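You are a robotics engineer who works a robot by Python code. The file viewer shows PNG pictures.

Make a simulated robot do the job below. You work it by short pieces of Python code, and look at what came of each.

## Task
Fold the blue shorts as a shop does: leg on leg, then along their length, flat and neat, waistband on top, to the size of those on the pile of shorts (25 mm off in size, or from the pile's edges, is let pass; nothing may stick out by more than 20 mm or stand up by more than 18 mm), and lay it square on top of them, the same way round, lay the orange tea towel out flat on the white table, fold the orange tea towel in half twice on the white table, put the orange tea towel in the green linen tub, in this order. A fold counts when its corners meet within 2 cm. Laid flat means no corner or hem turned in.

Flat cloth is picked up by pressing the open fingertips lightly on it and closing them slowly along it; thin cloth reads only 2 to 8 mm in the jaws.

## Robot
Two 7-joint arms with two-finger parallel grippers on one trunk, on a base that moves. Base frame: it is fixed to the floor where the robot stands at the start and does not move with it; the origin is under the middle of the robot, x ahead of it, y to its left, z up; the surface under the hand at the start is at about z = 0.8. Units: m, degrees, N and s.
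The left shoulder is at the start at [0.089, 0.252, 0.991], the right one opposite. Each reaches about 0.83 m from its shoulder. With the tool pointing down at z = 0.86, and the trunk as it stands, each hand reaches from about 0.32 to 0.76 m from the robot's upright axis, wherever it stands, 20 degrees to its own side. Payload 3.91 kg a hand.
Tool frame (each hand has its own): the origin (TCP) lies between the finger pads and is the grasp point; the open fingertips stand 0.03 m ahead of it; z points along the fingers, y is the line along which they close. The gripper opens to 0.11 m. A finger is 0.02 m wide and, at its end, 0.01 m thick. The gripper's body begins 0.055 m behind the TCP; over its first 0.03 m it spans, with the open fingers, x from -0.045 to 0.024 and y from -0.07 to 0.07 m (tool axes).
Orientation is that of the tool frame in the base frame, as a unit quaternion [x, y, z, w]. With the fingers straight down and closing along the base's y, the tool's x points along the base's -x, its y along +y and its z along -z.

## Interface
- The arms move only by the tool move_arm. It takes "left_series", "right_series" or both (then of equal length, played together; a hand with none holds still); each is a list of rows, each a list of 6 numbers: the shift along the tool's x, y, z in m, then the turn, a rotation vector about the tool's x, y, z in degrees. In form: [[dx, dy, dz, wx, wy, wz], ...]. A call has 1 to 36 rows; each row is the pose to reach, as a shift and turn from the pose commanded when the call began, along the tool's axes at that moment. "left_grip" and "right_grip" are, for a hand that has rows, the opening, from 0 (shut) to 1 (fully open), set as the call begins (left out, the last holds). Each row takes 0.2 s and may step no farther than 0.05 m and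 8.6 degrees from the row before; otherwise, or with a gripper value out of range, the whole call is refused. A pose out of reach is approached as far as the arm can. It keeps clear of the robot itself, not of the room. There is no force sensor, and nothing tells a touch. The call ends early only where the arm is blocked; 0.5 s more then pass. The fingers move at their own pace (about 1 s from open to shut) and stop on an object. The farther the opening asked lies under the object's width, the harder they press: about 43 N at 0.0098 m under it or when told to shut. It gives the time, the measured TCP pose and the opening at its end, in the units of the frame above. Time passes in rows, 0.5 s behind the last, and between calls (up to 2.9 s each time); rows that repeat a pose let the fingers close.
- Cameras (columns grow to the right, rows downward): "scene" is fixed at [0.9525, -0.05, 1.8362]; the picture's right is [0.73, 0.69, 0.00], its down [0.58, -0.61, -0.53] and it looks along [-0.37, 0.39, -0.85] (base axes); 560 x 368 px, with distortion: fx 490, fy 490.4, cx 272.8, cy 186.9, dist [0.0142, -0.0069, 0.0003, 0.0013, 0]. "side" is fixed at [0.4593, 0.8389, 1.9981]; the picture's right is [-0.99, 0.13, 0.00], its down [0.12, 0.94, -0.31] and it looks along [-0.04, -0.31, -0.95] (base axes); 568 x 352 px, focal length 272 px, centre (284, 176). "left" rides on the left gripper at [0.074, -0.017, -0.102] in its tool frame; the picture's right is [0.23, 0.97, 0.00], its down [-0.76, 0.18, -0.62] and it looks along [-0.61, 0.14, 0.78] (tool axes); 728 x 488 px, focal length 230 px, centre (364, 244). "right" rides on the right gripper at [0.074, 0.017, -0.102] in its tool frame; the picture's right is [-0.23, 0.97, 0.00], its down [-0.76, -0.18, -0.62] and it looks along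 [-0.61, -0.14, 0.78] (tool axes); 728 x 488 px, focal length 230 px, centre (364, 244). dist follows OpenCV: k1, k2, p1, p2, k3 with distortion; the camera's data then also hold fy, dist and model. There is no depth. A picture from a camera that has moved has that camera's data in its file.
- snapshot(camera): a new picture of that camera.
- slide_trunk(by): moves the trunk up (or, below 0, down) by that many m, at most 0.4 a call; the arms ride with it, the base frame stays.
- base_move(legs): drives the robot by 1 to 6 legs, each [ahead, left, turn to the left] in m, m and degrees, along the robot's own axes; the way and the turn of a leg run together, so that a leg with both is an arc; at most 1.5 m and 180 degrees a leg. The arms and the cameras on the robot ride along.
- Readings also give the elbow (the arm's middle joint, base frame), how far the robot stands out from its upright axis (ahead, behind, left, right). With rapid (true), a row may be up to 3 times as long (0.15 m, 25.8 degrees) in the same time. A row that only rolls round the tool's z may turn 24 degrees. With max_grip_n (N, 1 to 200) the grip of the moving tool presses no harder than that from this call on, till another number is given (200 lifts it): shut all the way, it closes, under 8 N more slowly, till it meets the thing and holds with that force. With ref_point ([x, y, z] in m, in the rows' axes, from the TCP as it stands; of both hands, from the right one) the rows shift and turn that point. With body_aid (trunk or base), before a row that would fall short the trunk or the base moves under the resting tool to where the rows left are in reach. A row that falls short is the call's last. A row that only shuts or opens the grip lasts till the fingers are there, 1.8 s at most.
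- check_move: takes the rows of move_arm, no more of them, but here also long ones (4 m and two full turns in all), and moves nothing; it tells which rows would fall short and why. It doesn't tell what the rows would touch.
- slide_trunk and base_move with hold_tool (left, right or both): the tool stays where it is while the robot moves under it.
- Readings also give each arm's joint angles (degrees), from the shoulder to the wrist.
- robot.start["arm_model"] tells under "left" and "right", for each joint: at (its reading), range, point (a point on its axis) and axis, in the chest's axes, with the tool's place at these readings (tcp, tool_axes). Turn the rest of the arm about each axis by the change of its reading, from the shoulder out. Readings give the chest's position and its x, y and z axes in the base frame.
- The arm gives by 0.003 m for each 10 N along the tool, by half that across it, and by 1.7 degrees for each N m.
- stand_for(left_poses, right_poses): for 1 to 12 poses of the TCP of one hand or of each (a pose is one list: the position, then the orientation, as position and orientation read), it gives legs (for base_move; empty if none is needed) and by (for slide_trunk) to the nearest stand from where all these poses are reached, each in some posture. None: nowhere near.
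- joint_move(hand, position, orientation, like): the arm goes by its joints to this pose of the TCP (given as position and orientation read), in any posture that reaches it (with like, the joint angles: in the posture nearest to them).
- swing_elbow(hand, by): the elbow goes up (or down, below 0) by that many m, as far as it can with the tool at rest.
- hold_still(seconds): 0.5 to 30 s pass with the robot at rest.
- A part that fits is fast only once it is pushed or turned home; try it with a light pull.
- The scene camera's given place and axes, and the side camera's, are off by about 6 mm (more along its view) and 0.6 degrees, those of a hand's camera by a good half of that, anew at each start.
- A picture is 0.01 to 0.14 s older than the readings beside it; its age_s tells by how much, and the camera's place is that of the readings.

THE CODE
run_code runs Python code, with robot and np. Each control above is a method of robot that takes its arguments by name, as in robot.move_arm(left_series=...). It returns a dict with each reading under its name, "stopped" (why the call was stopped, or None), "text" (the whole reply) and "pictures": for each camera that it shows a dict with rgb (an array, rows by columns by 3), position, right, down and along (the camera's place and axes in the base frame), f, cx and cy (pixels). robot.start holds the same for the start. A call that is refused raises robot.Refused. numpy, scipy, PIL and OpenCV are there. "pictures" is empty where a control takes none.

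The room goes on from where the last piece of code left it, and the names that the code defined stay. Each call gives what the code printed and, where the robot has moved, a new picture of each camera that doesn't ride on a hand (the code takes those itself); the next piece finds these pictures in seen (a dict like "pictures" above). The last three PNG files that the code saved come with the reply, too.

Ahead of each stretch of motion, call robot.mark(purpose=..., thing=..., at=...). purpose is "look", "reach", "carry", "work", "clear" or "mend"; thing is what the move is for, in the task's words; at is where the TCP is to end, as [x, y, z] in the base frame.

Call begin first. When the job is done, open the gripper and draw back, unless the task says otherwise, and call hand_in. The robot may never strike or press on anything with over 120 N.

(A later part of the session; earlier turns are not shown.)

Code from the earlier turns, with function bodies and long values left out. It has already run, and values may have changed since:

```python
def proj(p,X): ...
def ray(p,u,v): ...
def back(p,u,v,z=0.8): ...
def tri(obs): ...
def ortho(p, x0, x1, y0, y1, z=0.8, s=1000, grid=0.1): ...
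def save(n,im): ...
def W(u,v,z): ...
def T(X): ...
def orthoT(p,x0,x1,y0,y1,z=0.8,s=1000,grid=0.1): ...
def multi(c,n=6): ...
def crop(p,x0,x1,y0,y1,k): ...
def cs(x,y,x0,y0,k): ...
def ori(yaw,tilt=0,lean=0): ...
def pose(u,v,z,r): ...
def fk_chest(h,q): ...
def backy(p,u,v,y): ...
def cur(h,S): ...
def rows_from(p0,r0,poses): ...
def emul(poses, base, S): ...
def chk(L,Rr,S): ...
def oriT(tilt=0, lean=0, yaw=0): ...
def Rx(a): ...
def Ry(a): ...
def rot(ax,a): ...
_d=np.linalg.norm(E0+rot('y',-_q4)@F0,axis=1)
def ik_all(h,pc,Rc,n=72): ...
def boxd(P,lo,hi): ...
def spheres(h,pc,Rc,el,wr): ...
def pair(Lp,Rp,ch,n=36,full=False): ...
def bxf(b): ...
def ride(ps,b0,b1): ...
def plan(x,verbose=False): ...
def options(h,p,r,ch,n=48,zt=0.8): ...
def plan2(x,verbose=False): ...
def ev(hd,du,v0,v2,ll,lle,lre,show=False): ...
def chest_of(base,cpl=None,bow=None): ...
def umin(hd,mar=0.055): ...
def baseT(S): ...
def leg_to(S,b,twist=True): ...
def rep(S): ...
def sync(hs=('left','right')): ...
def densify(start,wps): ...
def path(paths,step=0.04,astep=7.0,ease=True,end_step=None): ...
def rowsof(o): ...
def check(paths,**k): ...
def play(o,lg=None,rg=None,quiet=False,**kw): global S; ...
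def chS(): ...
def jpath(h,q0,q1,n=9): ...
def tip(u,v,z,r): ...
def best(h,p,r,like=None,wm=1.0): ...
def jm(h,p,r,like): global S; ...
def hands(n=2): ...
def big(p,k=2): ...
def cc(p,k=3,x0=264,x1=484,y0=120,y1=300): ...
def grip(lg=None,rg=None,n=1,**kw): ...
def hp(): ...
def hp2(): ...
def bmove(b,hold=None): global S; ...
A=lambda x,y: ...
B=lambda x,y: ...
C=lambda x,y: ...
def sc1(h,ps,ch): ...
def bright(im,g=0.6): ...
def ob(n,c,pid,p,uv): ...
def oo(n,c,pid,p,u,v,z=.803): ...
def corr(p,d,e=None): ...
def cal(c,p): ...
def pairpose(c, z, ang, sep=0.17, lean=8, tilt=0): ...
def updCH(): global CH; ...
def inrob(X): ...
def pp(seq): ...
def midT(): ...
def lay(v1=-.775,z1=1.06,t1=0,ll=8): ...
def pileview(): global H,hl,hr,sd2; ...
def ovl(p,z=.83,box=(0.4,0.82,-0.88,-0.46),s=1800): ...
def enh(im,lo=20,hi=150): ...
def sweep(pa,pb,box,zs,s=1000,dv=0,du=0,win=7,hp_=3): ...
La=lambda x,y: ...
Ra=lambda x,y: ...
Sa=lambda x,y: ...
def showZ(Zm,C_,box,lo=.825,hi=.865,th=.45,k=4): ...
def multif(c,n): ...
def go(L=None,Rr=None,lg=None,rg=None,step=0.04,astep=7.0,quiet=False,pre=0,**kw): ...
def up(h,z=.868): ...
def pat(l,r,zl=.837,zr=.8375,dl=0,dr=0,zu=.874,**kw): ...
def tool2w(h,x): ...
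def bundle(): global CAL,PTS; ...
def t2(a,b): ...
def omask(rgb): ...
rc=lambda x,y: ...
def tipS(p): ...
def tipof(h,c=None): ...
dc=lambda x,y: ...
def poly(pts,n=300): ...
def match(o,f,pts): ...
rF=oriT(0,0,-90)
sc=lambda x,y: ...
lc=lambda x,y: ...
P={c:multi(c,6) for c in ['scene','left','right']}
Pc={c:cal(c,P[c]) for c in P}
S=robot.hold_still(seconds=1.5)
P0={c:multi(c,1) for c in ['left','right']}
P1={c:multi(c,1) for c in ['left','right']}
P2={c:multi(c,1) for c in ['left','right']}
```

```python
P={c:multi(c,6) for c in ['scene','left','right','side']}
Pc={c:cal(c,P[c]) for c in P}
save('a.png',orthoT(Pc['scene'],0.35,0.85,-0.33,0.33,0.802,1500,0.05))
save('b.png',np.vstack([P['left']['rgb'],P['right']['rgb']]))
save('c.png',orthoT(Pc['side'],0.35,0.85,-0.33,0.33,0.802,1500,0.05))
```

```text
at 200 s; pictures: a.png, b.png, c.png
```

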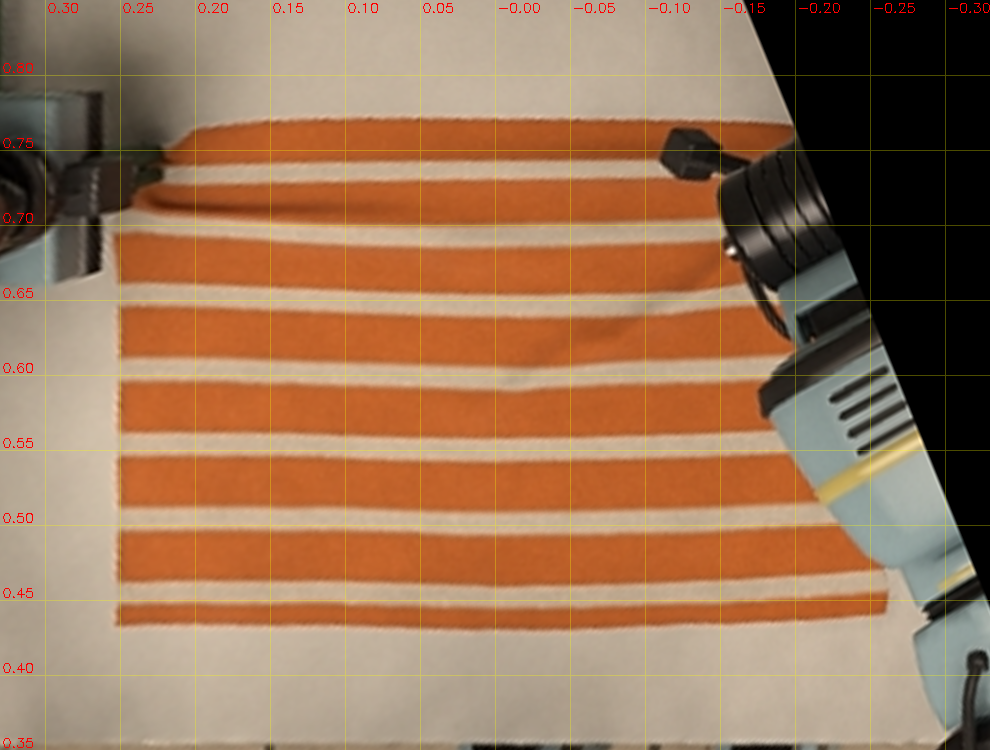

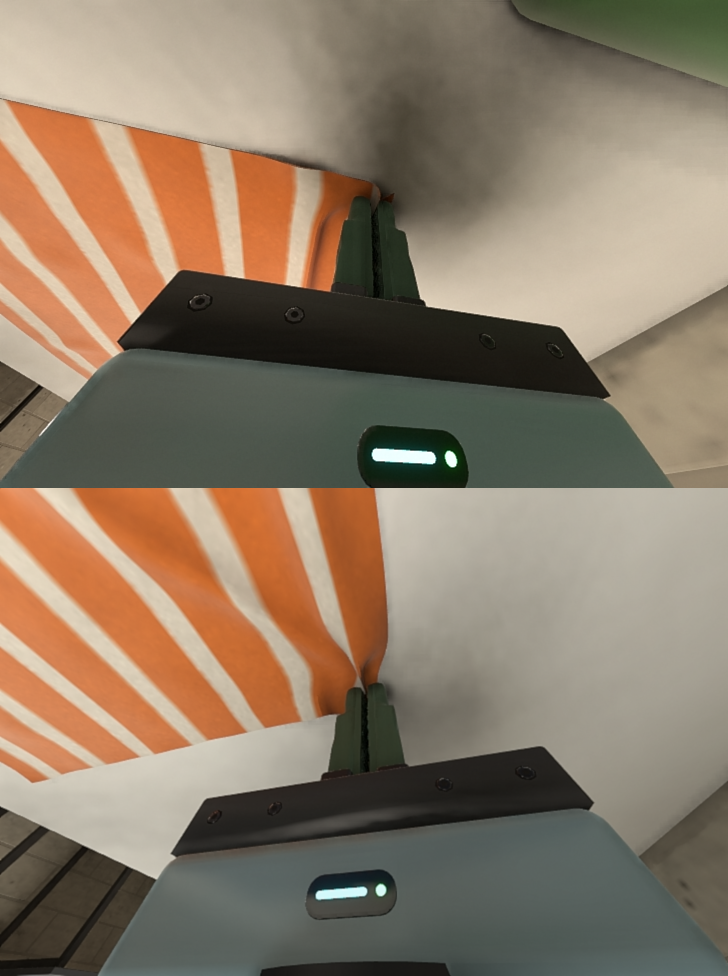

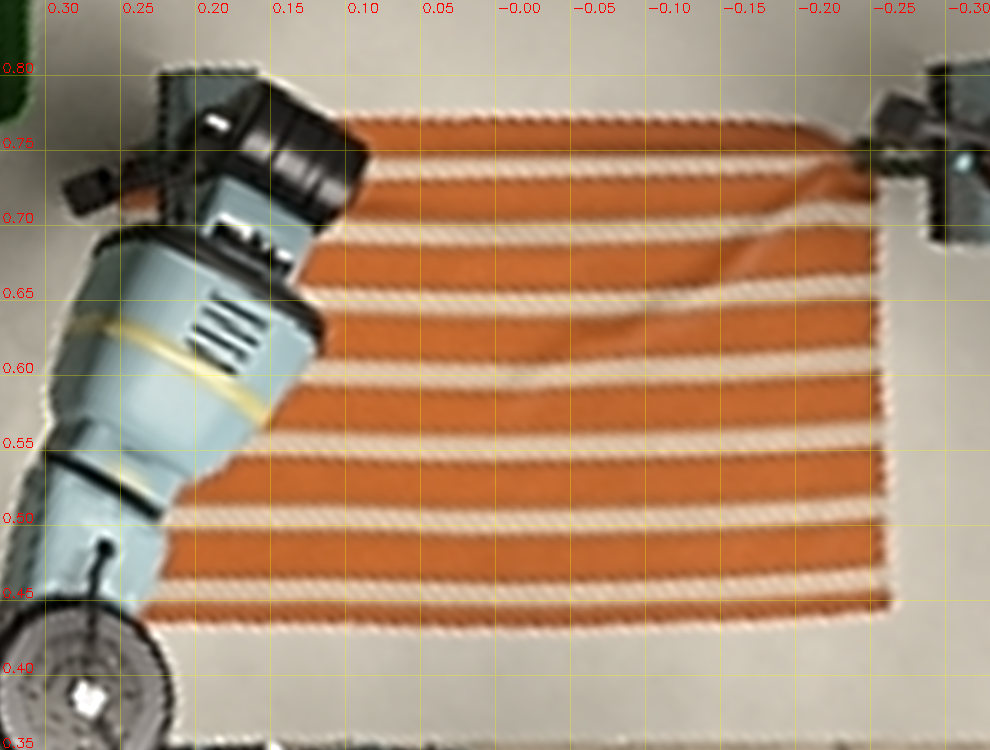

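```python
robot.mark(purpose='work',thing='orange tea towel',at=list(tip(0.484,-0.2445,0.824,oriT(-40,0,-90))[0]))
w1=[(0.736,0.832,-2),(0.714,0.872,-7),(0.682,0.898,-14)]
go([tip(u,0.238,z,oriT(t,0,-90)) for u,z,t in w1],[tip(u+0.006,-0.2445,z,oriT(t,0,-90)) for u,z,t in w1],step=0.03)
Q1={c:multi(c,1) for c in ['scene']}
assert cur('left',S) and S['left_grip_width']>0.001 and S['right_grip_width']>0.001
bmove((-0.017,0.0,0.0))
w2=[(0.525,0.878,-24),(0.493,0.845,-34),(0.478,0.824,-40)]
go([tip(u,0.238,z,oriT(t,0,-90)) for u,z,t in w2],[tip(u+0.006,-0.2445,z,oriT(t,0,-90)) for u,z,t in w2],step=0.025)
P={c:multi(c,2) for c in ['scene','left','right','side']}
Pc={c:cal(c,P[c]) for c in P}
save('a.png',np.hstack([crop(Q1['scene'],80,360,100,368,2),crop(P['scene'],80,360,100,368,2)]))
save('b.png',np.vstack([P['left']['rgb'],P['right']['rgb']]))
save('c.png',orthoT(Pc['scene'],0.35,0.75,-0.33,0.33,0.804,1500,0.05))
```

```text
t 201.3 stopped None base [0.098 0.    0.   ]
left [0.6749 0.2354 0.9272] z-ax [ 0.24 -0.   -0.97] y-ax [0.97 0.   0.24] w 0.0024 q [114.8, 45.2, -92.1, 97.9, 77.2, -78.6, -35.6] el [0.42 0.46 1.13]
right [ 0.6804 -0.2465  0.9271] z-ax [ 0.24  0.   -0.97] y-ax [0.97 0.   0.24] w 0.0023 q [123.6, 43.7, -104.4, 96.4, -97.4, 71.4, -35.7] el [ 0.42 -0.47  1.16]
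left joints allow a turn about the tool's z of: [130.0, -210.0] | right joints allow a turn about the tool's z of: [210.0, -130.0] chest 1.1479
err mm {'left': array([ 0.1, -2.6,  0.1]), 'right': array([-0.3, -2. , -0. ])} 6 rows
t 203.2 stopped None base [-0.014 -0.008  0.   ]
left [0.5607 0.2367 0.9271] z-ax [ 0.24 -0.   -0.97] y-ax [0.97 0.   0.24] w 0.0024 q [114.8, 45.2, -92.1, 98.0, 77.1, -78.5, -35.6] el [0.3  0.46 1.13]
right [ 0.5665 -0.2452  0.9261] z-ax [ 0.24  0.   -0.97] y-ax [0.97 0.   0.24] w 0.0023 q [123.5, 43.6, -104.4, 96.3, -97.4, 71.4, -35.7] el [ 0.31 -0.46  1.16]
 chest 1.1477
t 205.2 stopped None base [-0.014 -0.008  0.   ]
left [0.4581 0.2373 0.8473] z-ax [ 0.64  0.   -0.77] y-ax [0.77 0.   0.64] w 0.0024 q [99.2, 58.7, -101.0, 130.8, 24.5, -71.1, -2.1] el [0.24 0.52 1.07]
right [ 0.4644 -0.2451  0.8474] z-ax [ 0.64  0.   -0.77] y-ax [ 0.77 -0.    0.64] w 0.0023 q [110.2, 56.7, -113.2, 129.6, -154.6, 67.3, 3.3] el [ 0.25 -0.52  1.1 ]
left joints allow a turn about the tool's z of: [200.0, -270.0] | right joints allow a turn about the tool's z of: [220.0, -200.0] chest 1.1477
err mm {'left': array([-0.7, -0.7,  0.3]), 'right': array([-0.4, -0.6,  0.4])} 7 rows
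at 205 s; pictures: scene, side, a.png, b.png, c.png
```

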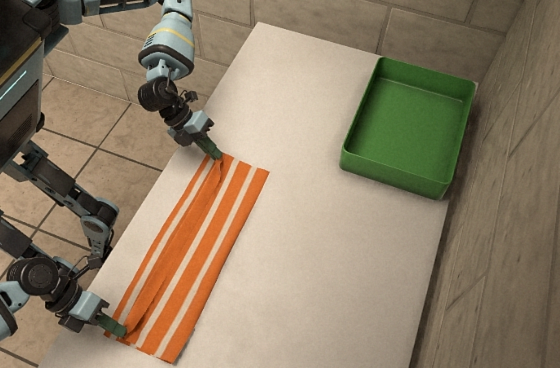

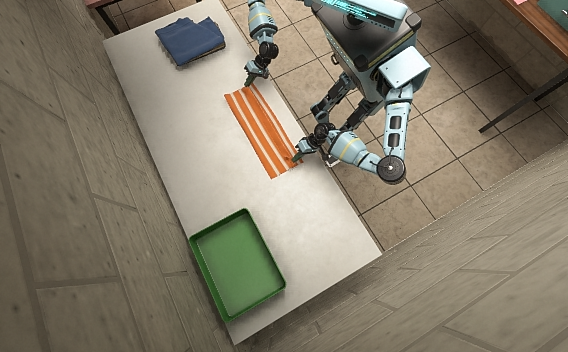

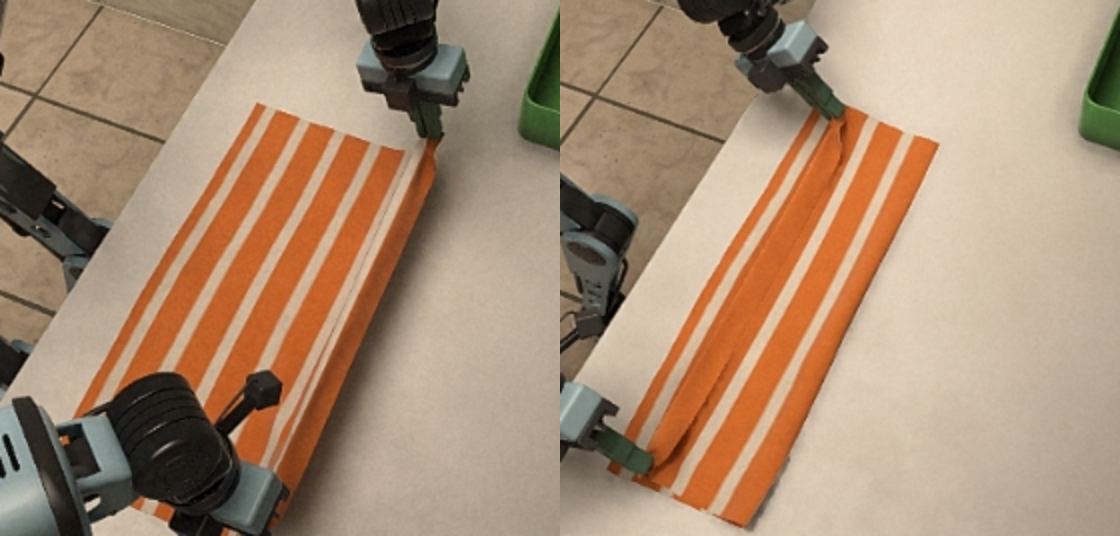

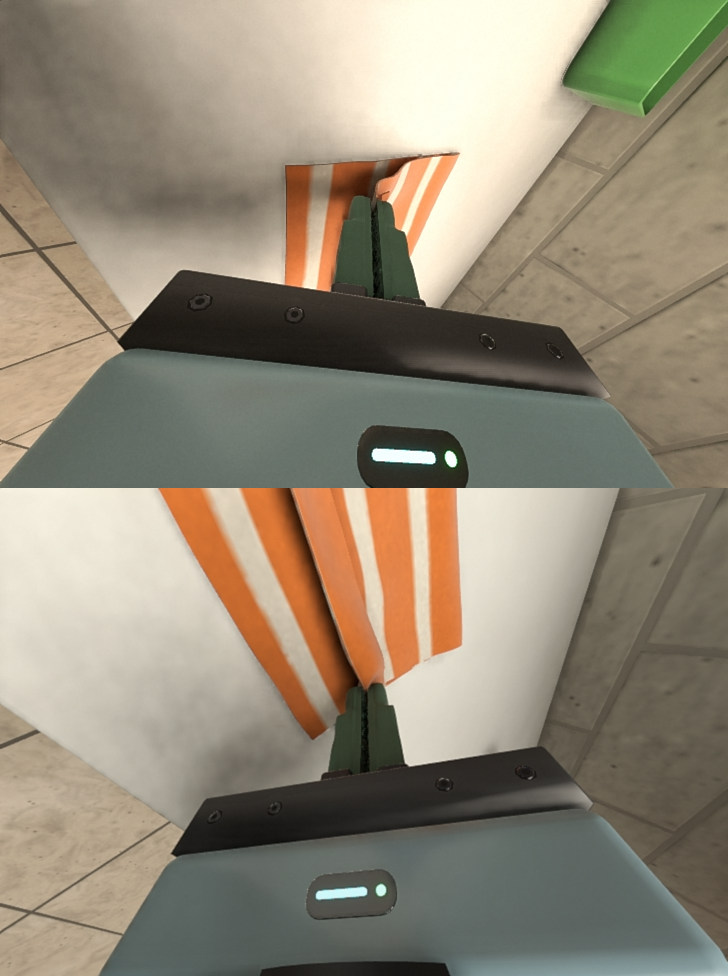

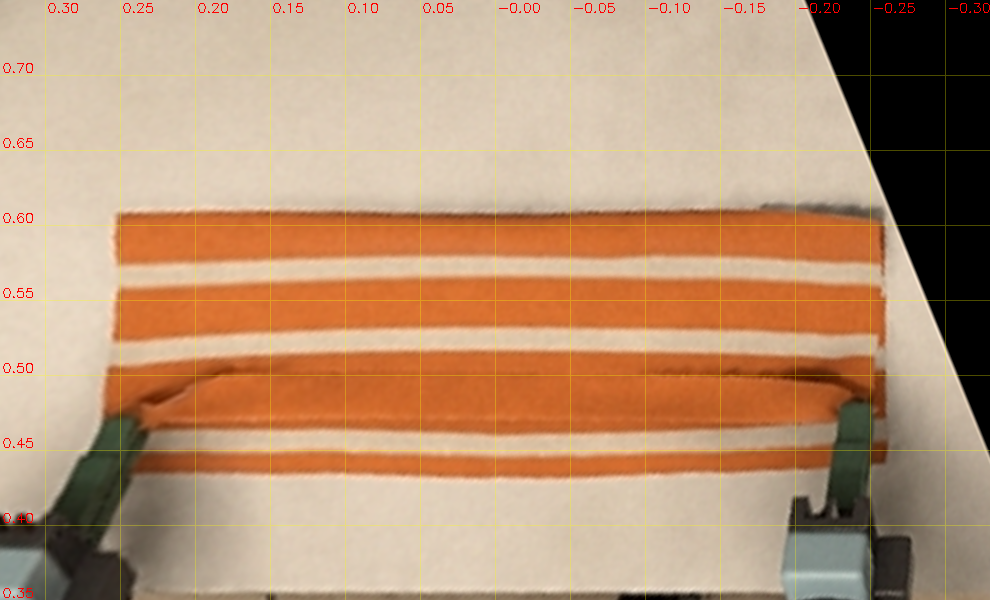

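```python
P={c:multi(c,8) for c in ['scene','left','right','side']}
Pc={c:cal(c,P[c]) for c in P}
save('a.png',crop(P['right'],230,480,0,270,4))
save('b.png',np.hstack([crop(P['left'],270,470,130,300,4),crop(P['scene'],190,275,140,225,8)]))
save('c.png',np.hstack([crop(P['side'],215,315,75,185,8),crop(P['scene'],100,190,256,366,8)]))
```

```text
at 205 s; pictures: a.png, b.png, c.png
```

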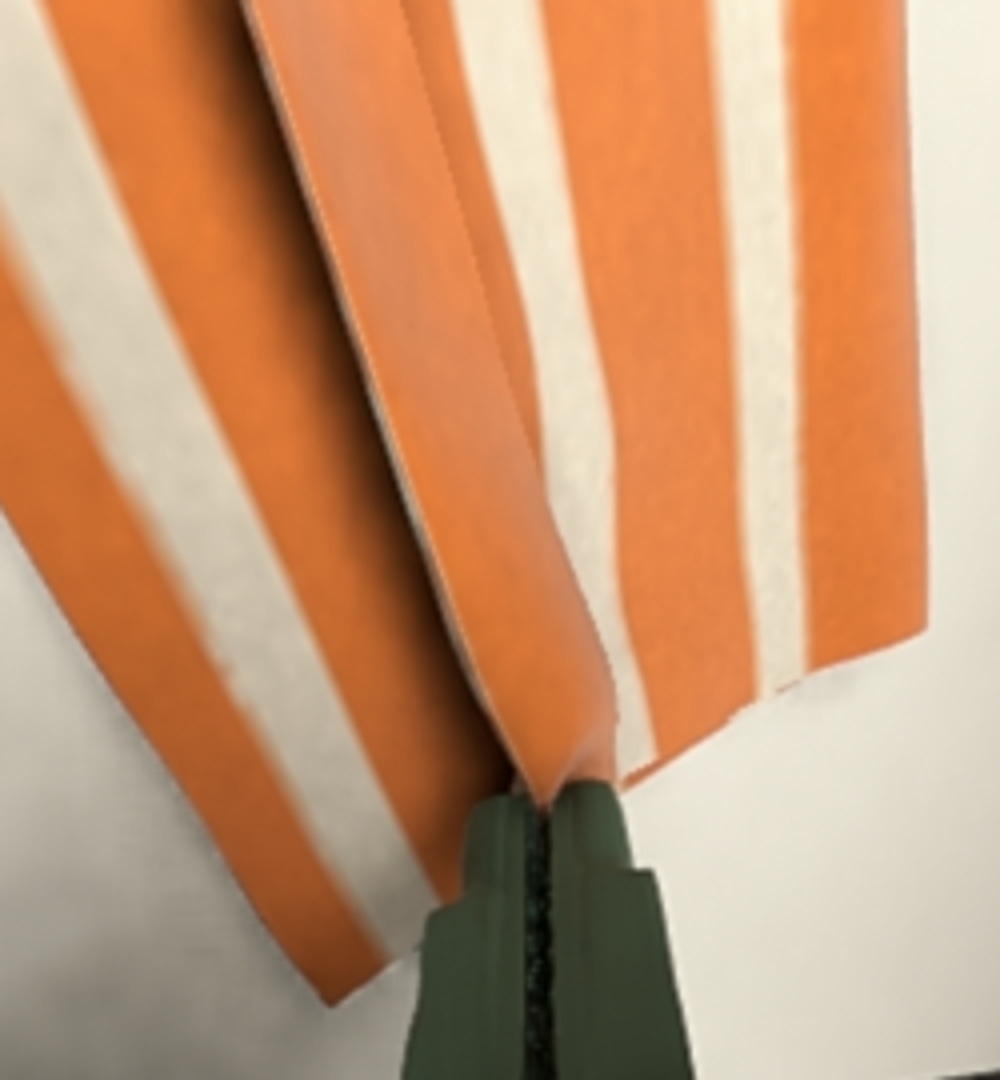

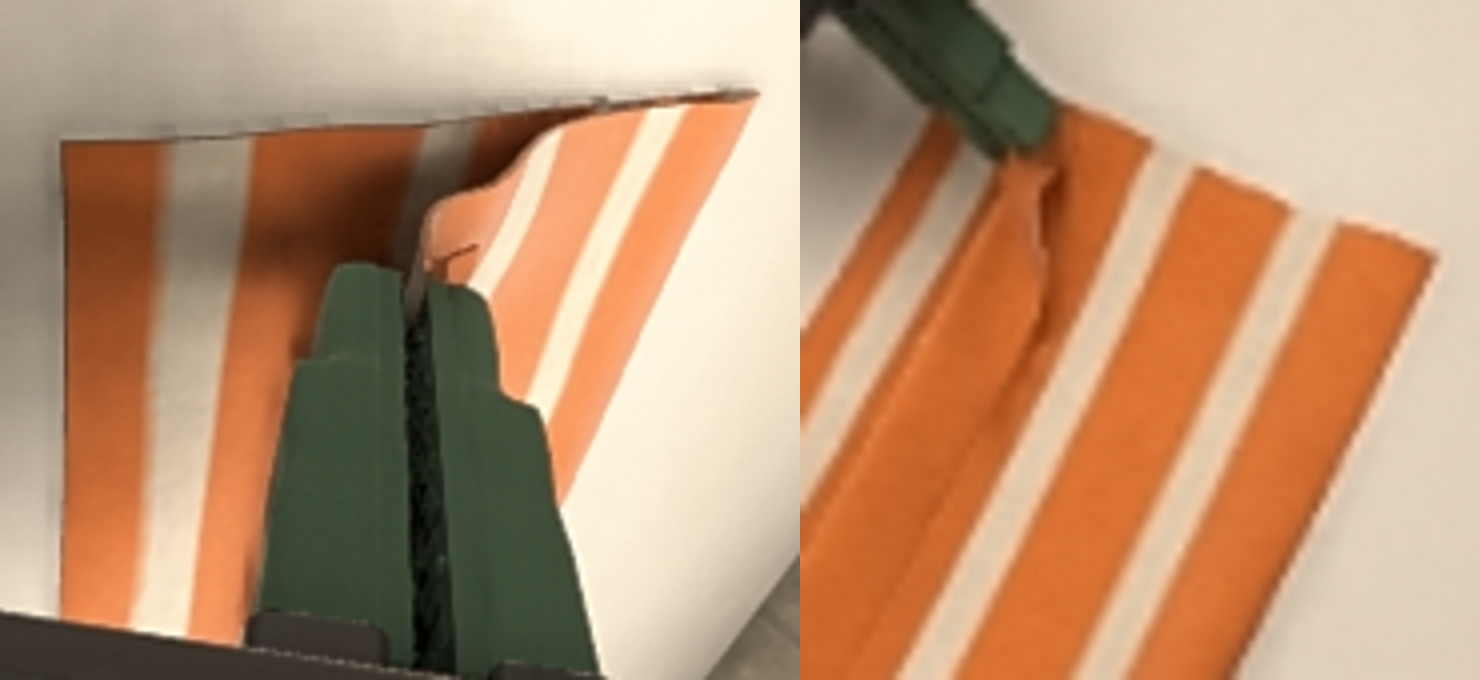

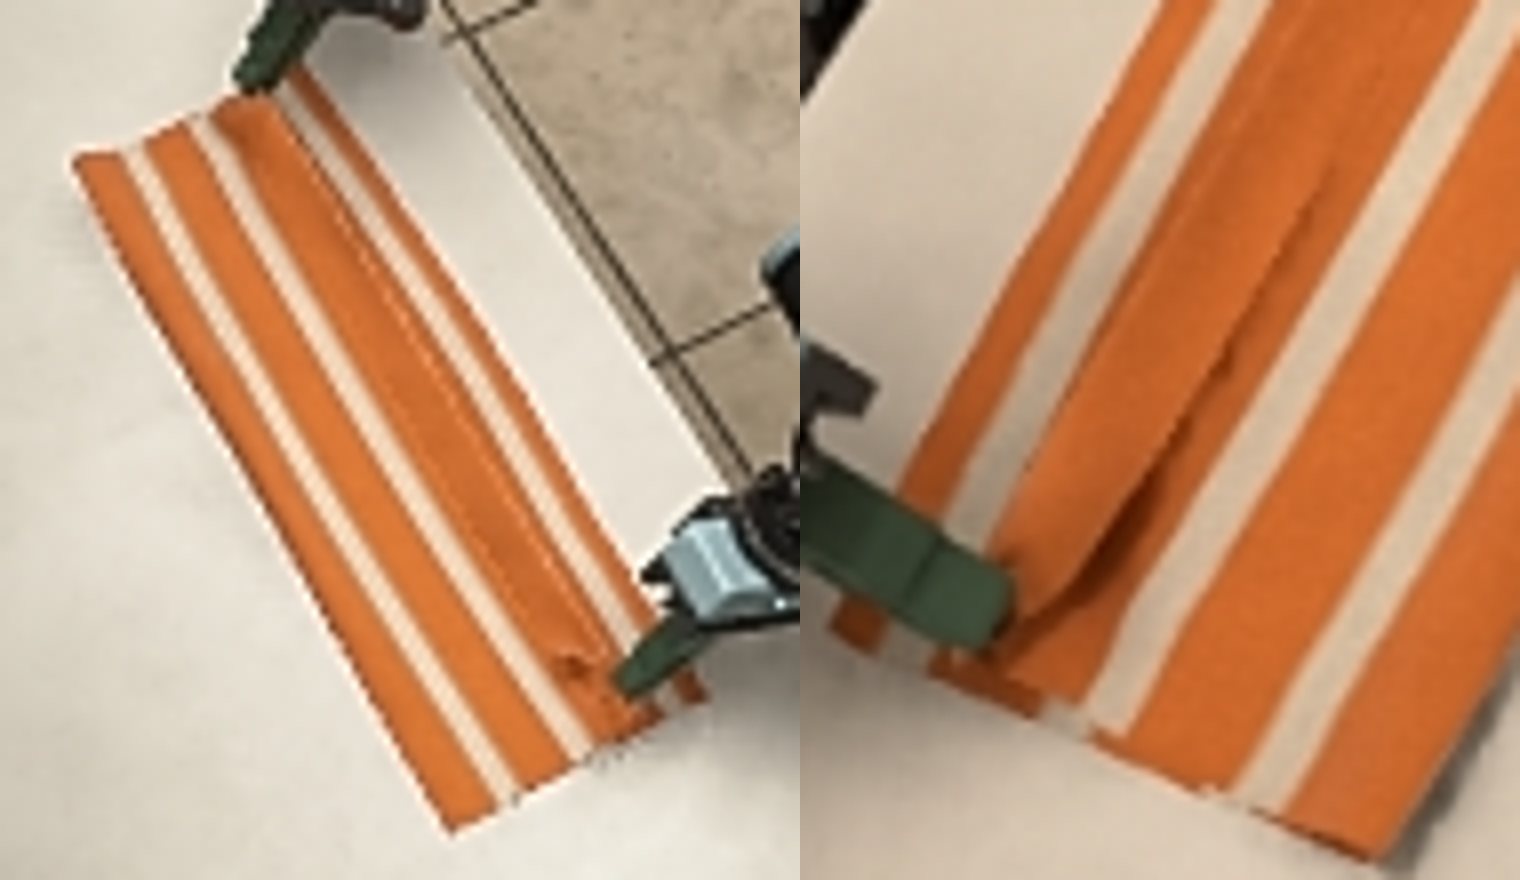

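```python
robot.mark(purpose='clear',thing='orange tea towel',at=list(tip(0.455,-0.2445,0.875,oriT(-25,0,-90))[0]))
grip(0.33,0.33,1)
w3=[(0.462,0.838,-40),(0.455,0.875,-28)]
go([tip(u,0.238,z,oriT(t,0,-90)) for u,z,t in w3],[tip(u+0.006,-0.2445,z,oriT(t,0,-90)) for u,z,t in w3],step=0.025)
P={c:multi(c,2) for c in ['scene','left','right','side']}
Pc={c:cal(c,P[c]) for c in P}
save('a.png',crop(P['scene'],80,300,130,368,4))
save('b.png',np.vstack([P['left']['rgb'],P['right']['rgb']]))
save('c.png',orthoT(Pc['scene'],0.35,0.75,-0.33,0.33,0.804,1500,0.05))
```

```text
t 207.4 stopped None base [-0.014 -0.008  0.   ]
left [0.4399 0.2376 0.9012] z-ax [ 0.47 -0.   -0.88] y-ax [ 0.88 -0.    0.47] w 0.0364 q [108.3, 60.3, -95.3, 133.3, 50.8, -76.9, -11.5] el [0.24 0.52 1.11]
right [ 0.4465 -0.2444  0.902 ] z-ax [ 0.47  0.   -0.88] y-ax [0.88 0.   0.47] w 0.0362 q [121.2, 58.2, -109.8, 132.0, -127.8, 70.8, -7.4] el [ 0.25 -0.52  1.14]
left joints allow a turn about the tool's z of: [180.0, -230.0] | right joints allow a turn about the tool's z of: [190.0, -180.0] chest 1.1481
err mm {'left': array([-1. , -0.4, -0.3]), 'right': array([-0.4,  0.1,  0.5])} 4 rows
at 207 s; pictures: scene, side, a.png, b.png, c.png
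```

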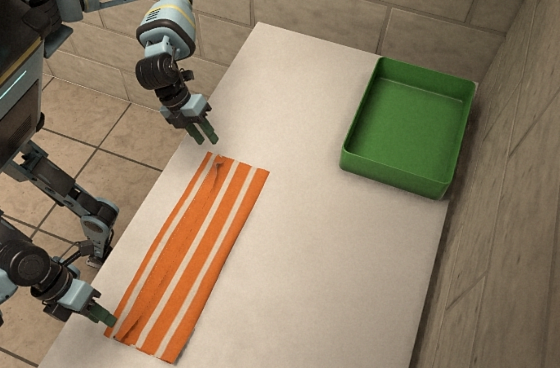

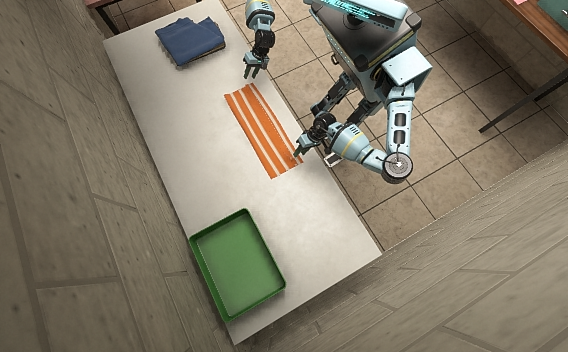

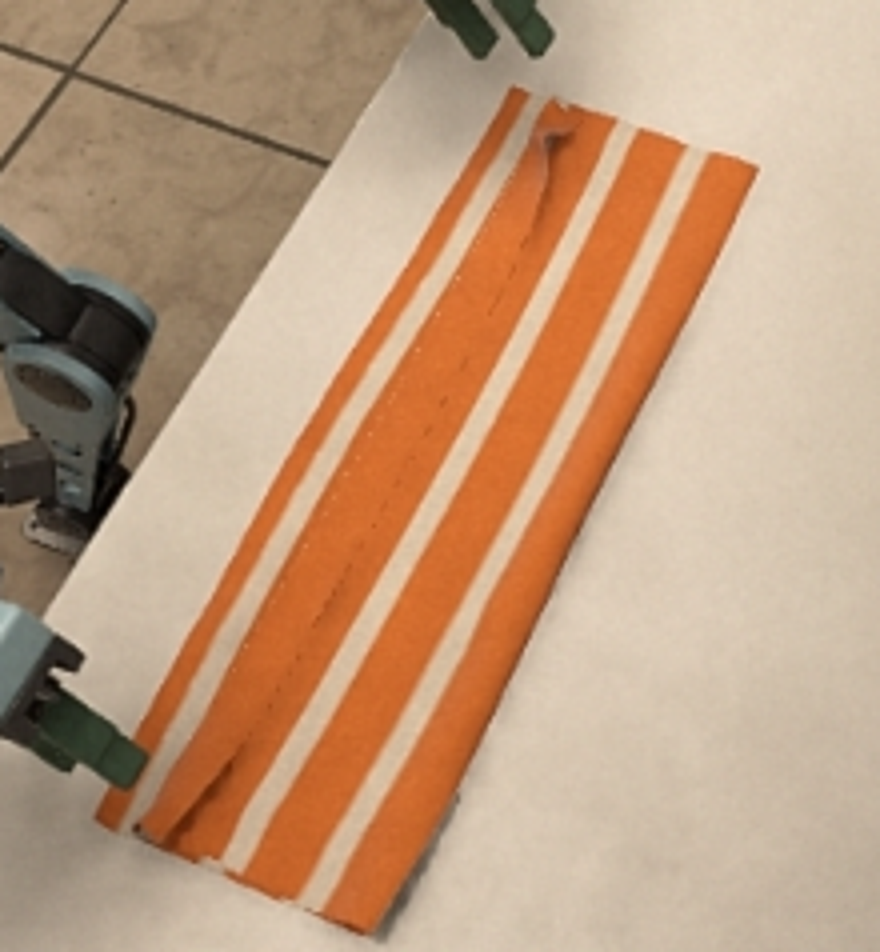

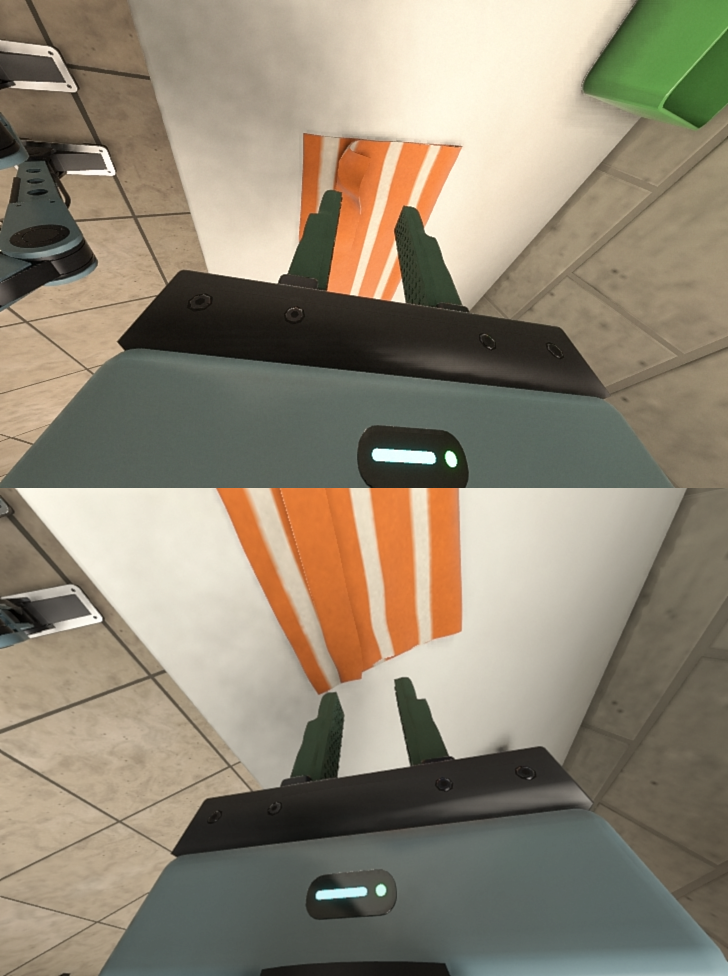

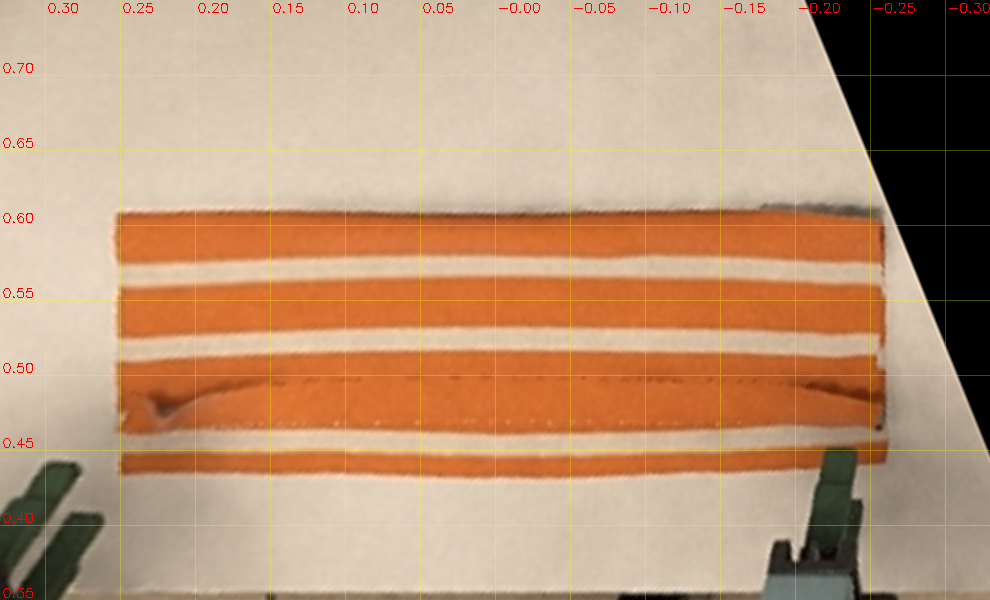

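```python
P={c:multi(c,8) for c in ['scene','left','right','side']}
Pc={c:cal(c,P[c]) for c in P}
save('a.png',np.hstack([crop(P['left'],300,400,120,240,8),crop(P['scene'],195,245,145,205,16)]))
save('b.png',np.hstack([crop(P['right'],290,410,70,220,6),crop(P['scene'],100,160,300,360,15)]))
save('c.png',np.hstack([crop(P['side'],228,268,78,118,20),crop(P['side'],270,310,135,175,20)]))
```

```text
at 207 s; pictures: a.png, b.png, c.png
```

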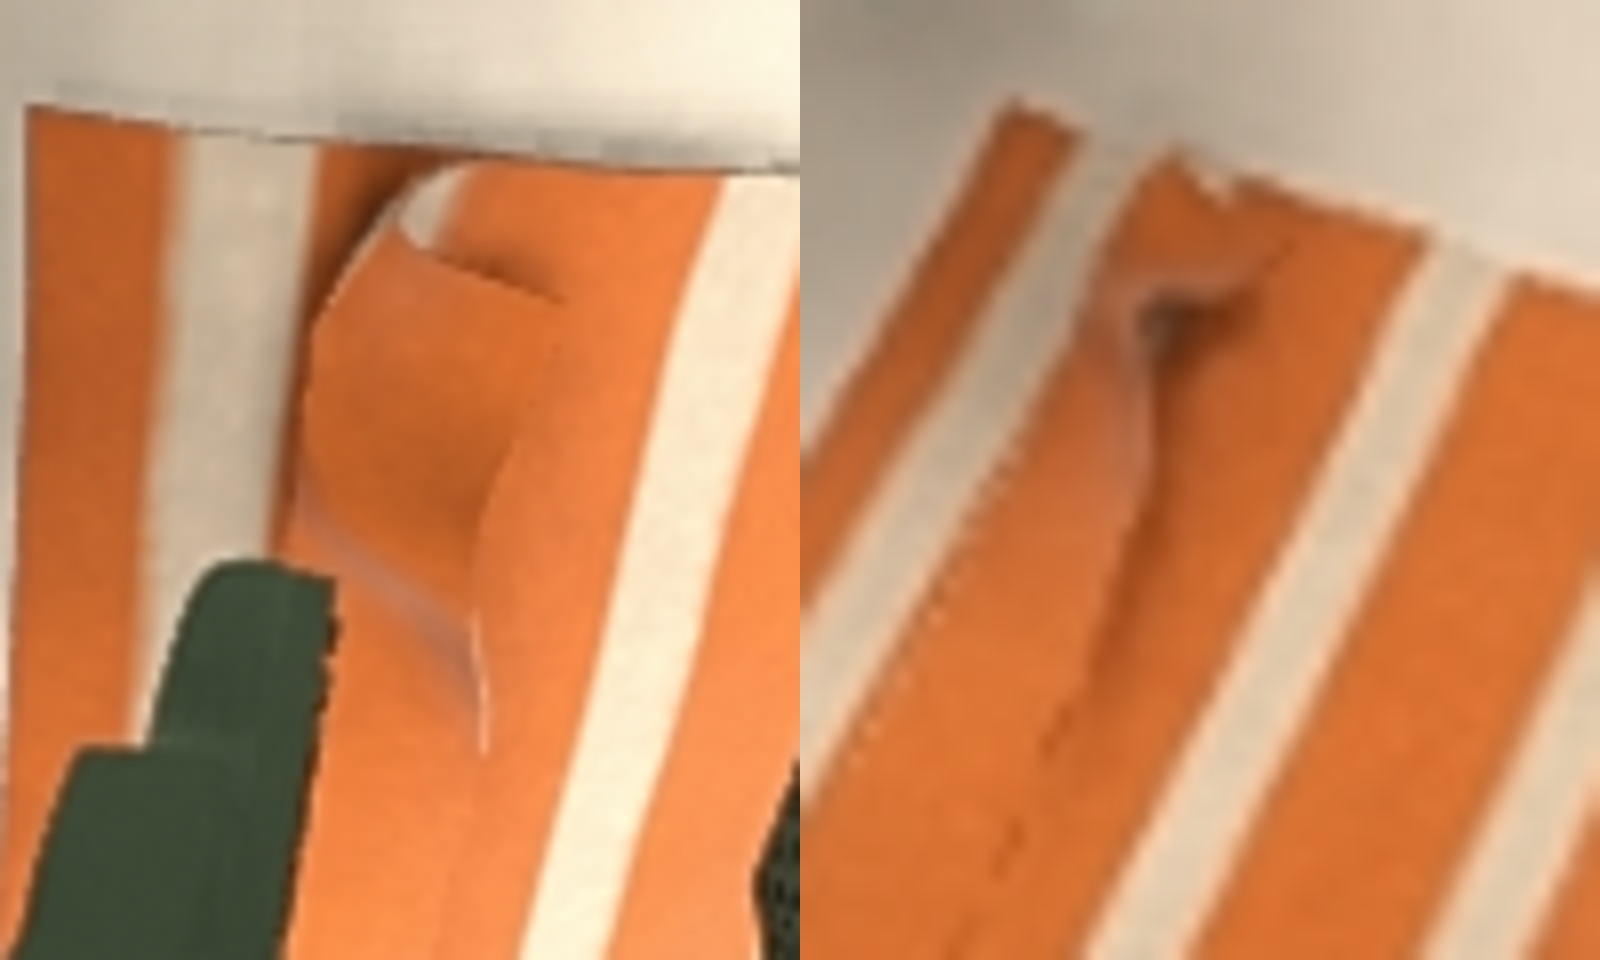

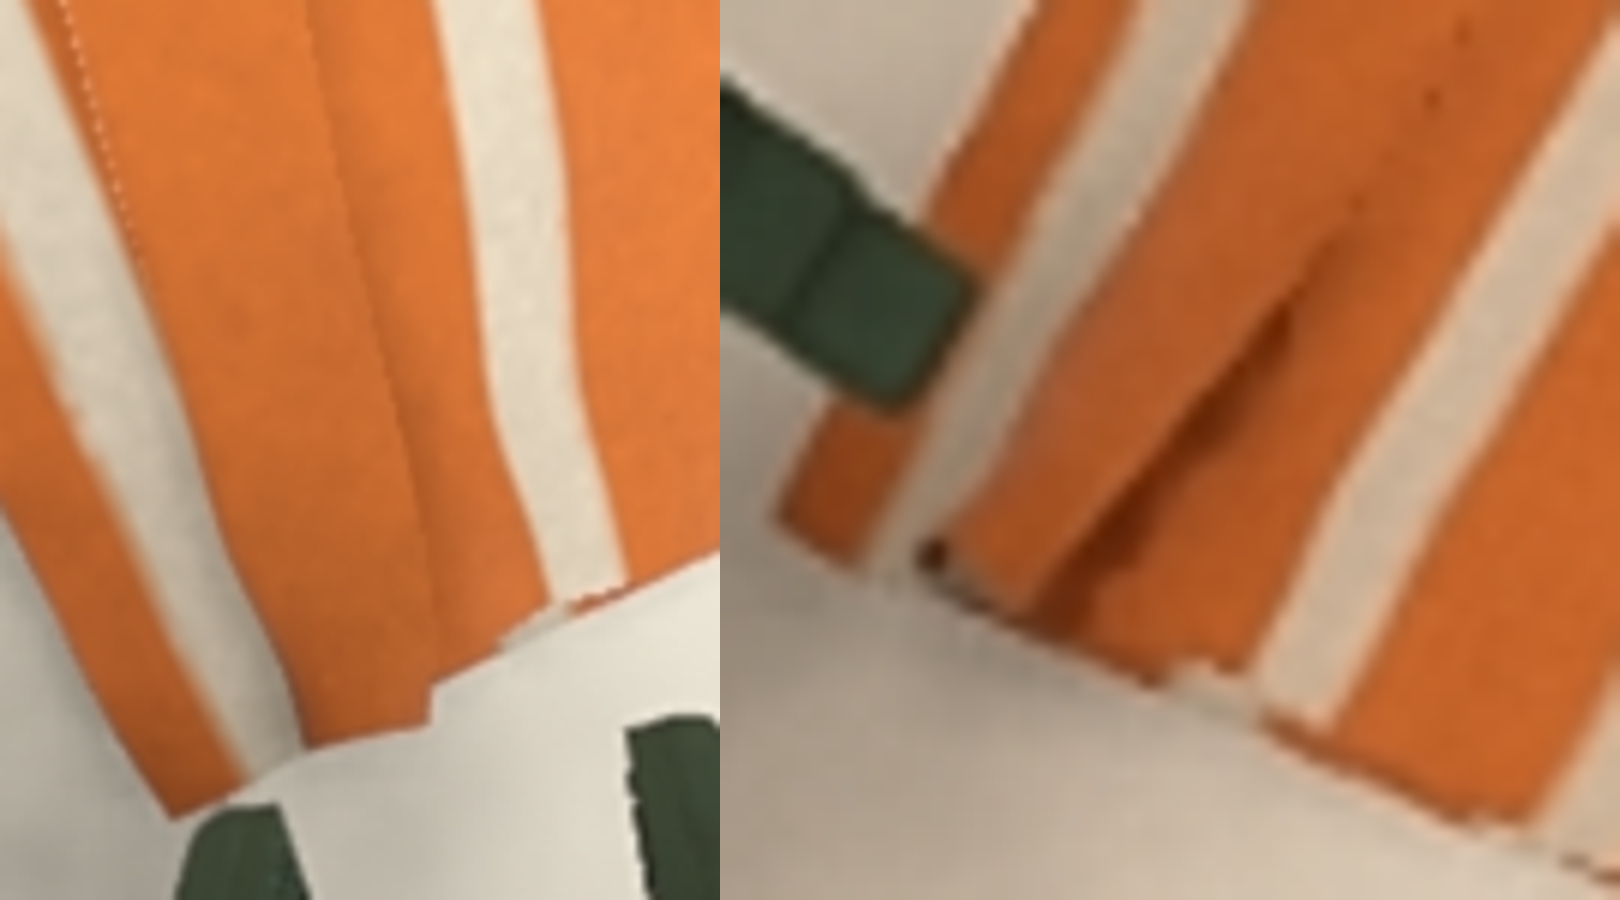

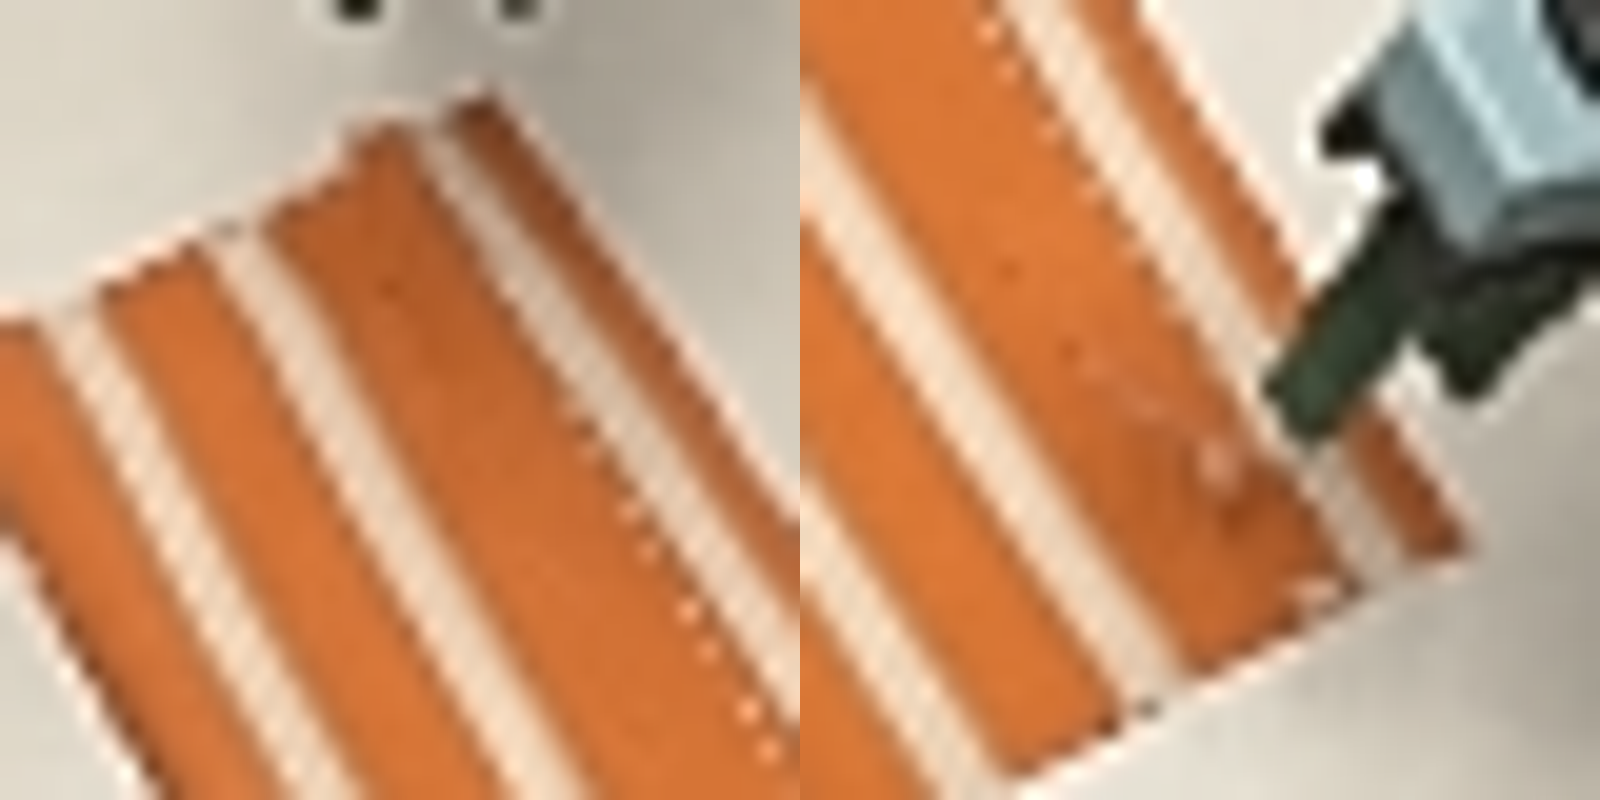

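```python
sc=lambda x,y:(Pc['scene'],*cs(x-800,y,195,145,16)); lc=lambda x,y:(Pc['left'],*cs(x,y,300,120,8))
for n,a,b in [('low corner',(1010,92),(25,102)),('stripe2a',(1430,235),(725,178)),('corner',(1292,243),(565,300))]:
    X,e=tri([sc(*a),lc(*b)]); print(n,T(X).round(4),e)
es=[(1292,243),(1240,290),(1190,295),(1145,300),(1132,330),(1152,380),(1155,470),(1125,550),(1085,680),(1045,750),(1000,870)]
for b in [(530,410),(495,470),(475,540),(472,620),(485,690),(485,750)]:
    print(b,match(lc(*b),sc,es))
sc2=lambda x,y:(Pc['scene'],*cs(x-720,y,100,300,15)); rc=lambda x,y:(Pc['right'],*cs(x,y,290,70,6))
for n,a,b in [('low corner',(772,520),(175,822)),('corner',(1030,608),(430,723)),('crease',(945,530),(305,748)),('stripe2',(1250,675),(552,603))]:
    X,e=tri([sc2(*a),rc(*b)]); print(n,T(X).round(4),e)
es=[(1030,608),(1100,515),(1190,405),(1290,285),(1360,200),(1432,100),(1465,30)]
for b in [(430,600),(415,480),(385,350),(350,220),(320,90)]:
    print(b,match(rc(*b),sc2,es))
```

```text
low corner [0.4325 0.257  0.7985] [array([ 0.7, -0.2]), array([-2.1,  1.4])]
stripe2a [0.5091 0.2568 0.801 ] [array([ 0.9, -0.5]), array([-2.6,  1.9])]
corner [0.4904 0.244  0.8046] [array([ 0.8, -0.4]), array([-2.2,  1.5])]
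(530, 410) (array([0.4886, 0.2345, 0.8083]), array([1268.,  265.]), np.float64(0.1))
(495, 470) (array([0.4859, 0.2276, 0.8086]), array([1235.,  291.]), np.float64(0.1))
(475, 540) (array([0.4824, 0.2217, 0.8135]), array([1196.,  294.]), np.float64(0.0))
(472, 620) (array([0.4804, 0.2153, 0.8198]), array([1164.,  298.]), np.float64(0.0))
(485, 690) (array([0.4802, 0.2102, 0.8259]), array([1146.,  300.]), np.float64(0.0))
(485, 750) (array([0.4869, 0.1974, 0.8192]), array([1153.,  400.]), np.float64(0.0))
low corner [ 0.4436 -0.2601  0.8077] [array([ 0.1, -0.1]), array([-0.1,  0.3])]
corner [ 0.4851 -0.2587  0.8149] [array([-0.3,  0.1]), array([ 0.2, -0.6])]
crease [ 0.4666 -0.2544  0.8119] [array([-0.9,  0.3]), array([ 0.6, -1.9])]
stripe2 [ 0.5144 -0.2536  0.805 ] [array([-0.1,  0. ]), array([ 0.1, -0.3])]
(430, 600) (array([ 0.489 , -0.2407,  0.8165]), array([1117.,  495.]), np.float64(0.0))
(415, 480) (array([ 0.4917, -0.2246,  0.8151]), array([1197.,  397.]), np.float64(0.0))
(385, 350) (array([ 0.4935, -0.2085,  0.8113]), array([1275.,  303.]), np.float64(0.1))
(350, 220) (array([ 0.4949, -0.1935,  0.8069]), array([1344.,  219.]), np.float64(0.0))
(320, 90) (array([ 0.4961, -0.1793,  0.8046]), array([1406.,  136.]), np.float64(0.1))
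at 207 s; pictures: none, as the robot has not moved
```

```python
rS=oriT(30,0,-90); yS=T(rS.apply([0,1,0])); wS=0.044
def scoop(u,v,zlow,w=wS,r=rS):
    # u of the far finger's pad corner, zlow of its outer corner
    y=T(r.apply([0,1,0])); c=np.array([u,v,zlow-0.01*y[2]]); return tip(*(c-y*w/2),r)
print(yS,tipof('left',scoop(0.508,0.226,0.803)))
Lw=[tip(0.478,0.232,0.868,oriT(5,0,-90)),scoop(0.512,0.227,0.822),scoop(0.510,0.227,0.8035)]
Rw=[tip(0.482,-0.243,0.868,oriT(5,0,-90)),scoop(0.514,-0.242,0.822),scoop(0.512,-0.242,0.8035)]
print([round(float(pair(a,b,chS())),3) for a,b in zip(Lw,Rw)])
robot.mark(purpose='mend',thing='orange tea towel',at=list(Rw[-1][0]))
go(Lw,Rw,lg=0.4,rg=0.4,step=0.02,astep=8)
P={c:multi(c,4) for c in ['scene','left','right']}
Pc={c:cal(c,P[c]) for c in P}
save('a.png',np.hstack([crop(P['left'],270,470,100,300,4),crop(P['right'],270,470,100,300,4)]))
save('b.png',np.hstack([crop(P['scene'],195,255,135,205,12),crop(P['scene'],100,170,290,360,12)]))
```

```text
[ 0.8660254 -0.        -0.5      ] [0.48894744 0.226      0.819     ]
[0.11, 0.081, 0.081]
t 209.9 stopped None base [-0.014 -0.008  0.   ]
left [0.5051 0.2271 0.8455] z-ax [-0.5  -0.   -0.87] y-ax [ 0.87  0.   -0.5 ] w 0.0444 q [106.5, 29.9, -96.1, 67.1, 104.5, -100.4, -52.2] el [0.35 0.39 1.08]
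right [ 0.507  -0.2422  0.8459] z-ax [-0.5  -0.   -0.87] y-ax [ 0.87  0.   -0.5 ] w 0.0442 q [112.3, 29.1, -107.1, 66.4, -68.2, 95.6, -55.2] el [ 0.35 -0.39  1.11]
left joints allow a turn about the tool's z of: [120.0, -230.0] | right joints allow a turn about the tool's z of: [240.0, -120.0] chest 1.1487
err mm {'left': array([-0.9,  0.1,  0. ]), 'right': array([-0.9, -0.2,  0.4])} 10 rows
at 210 s; pictures: scene, side, a.png, b.png
```

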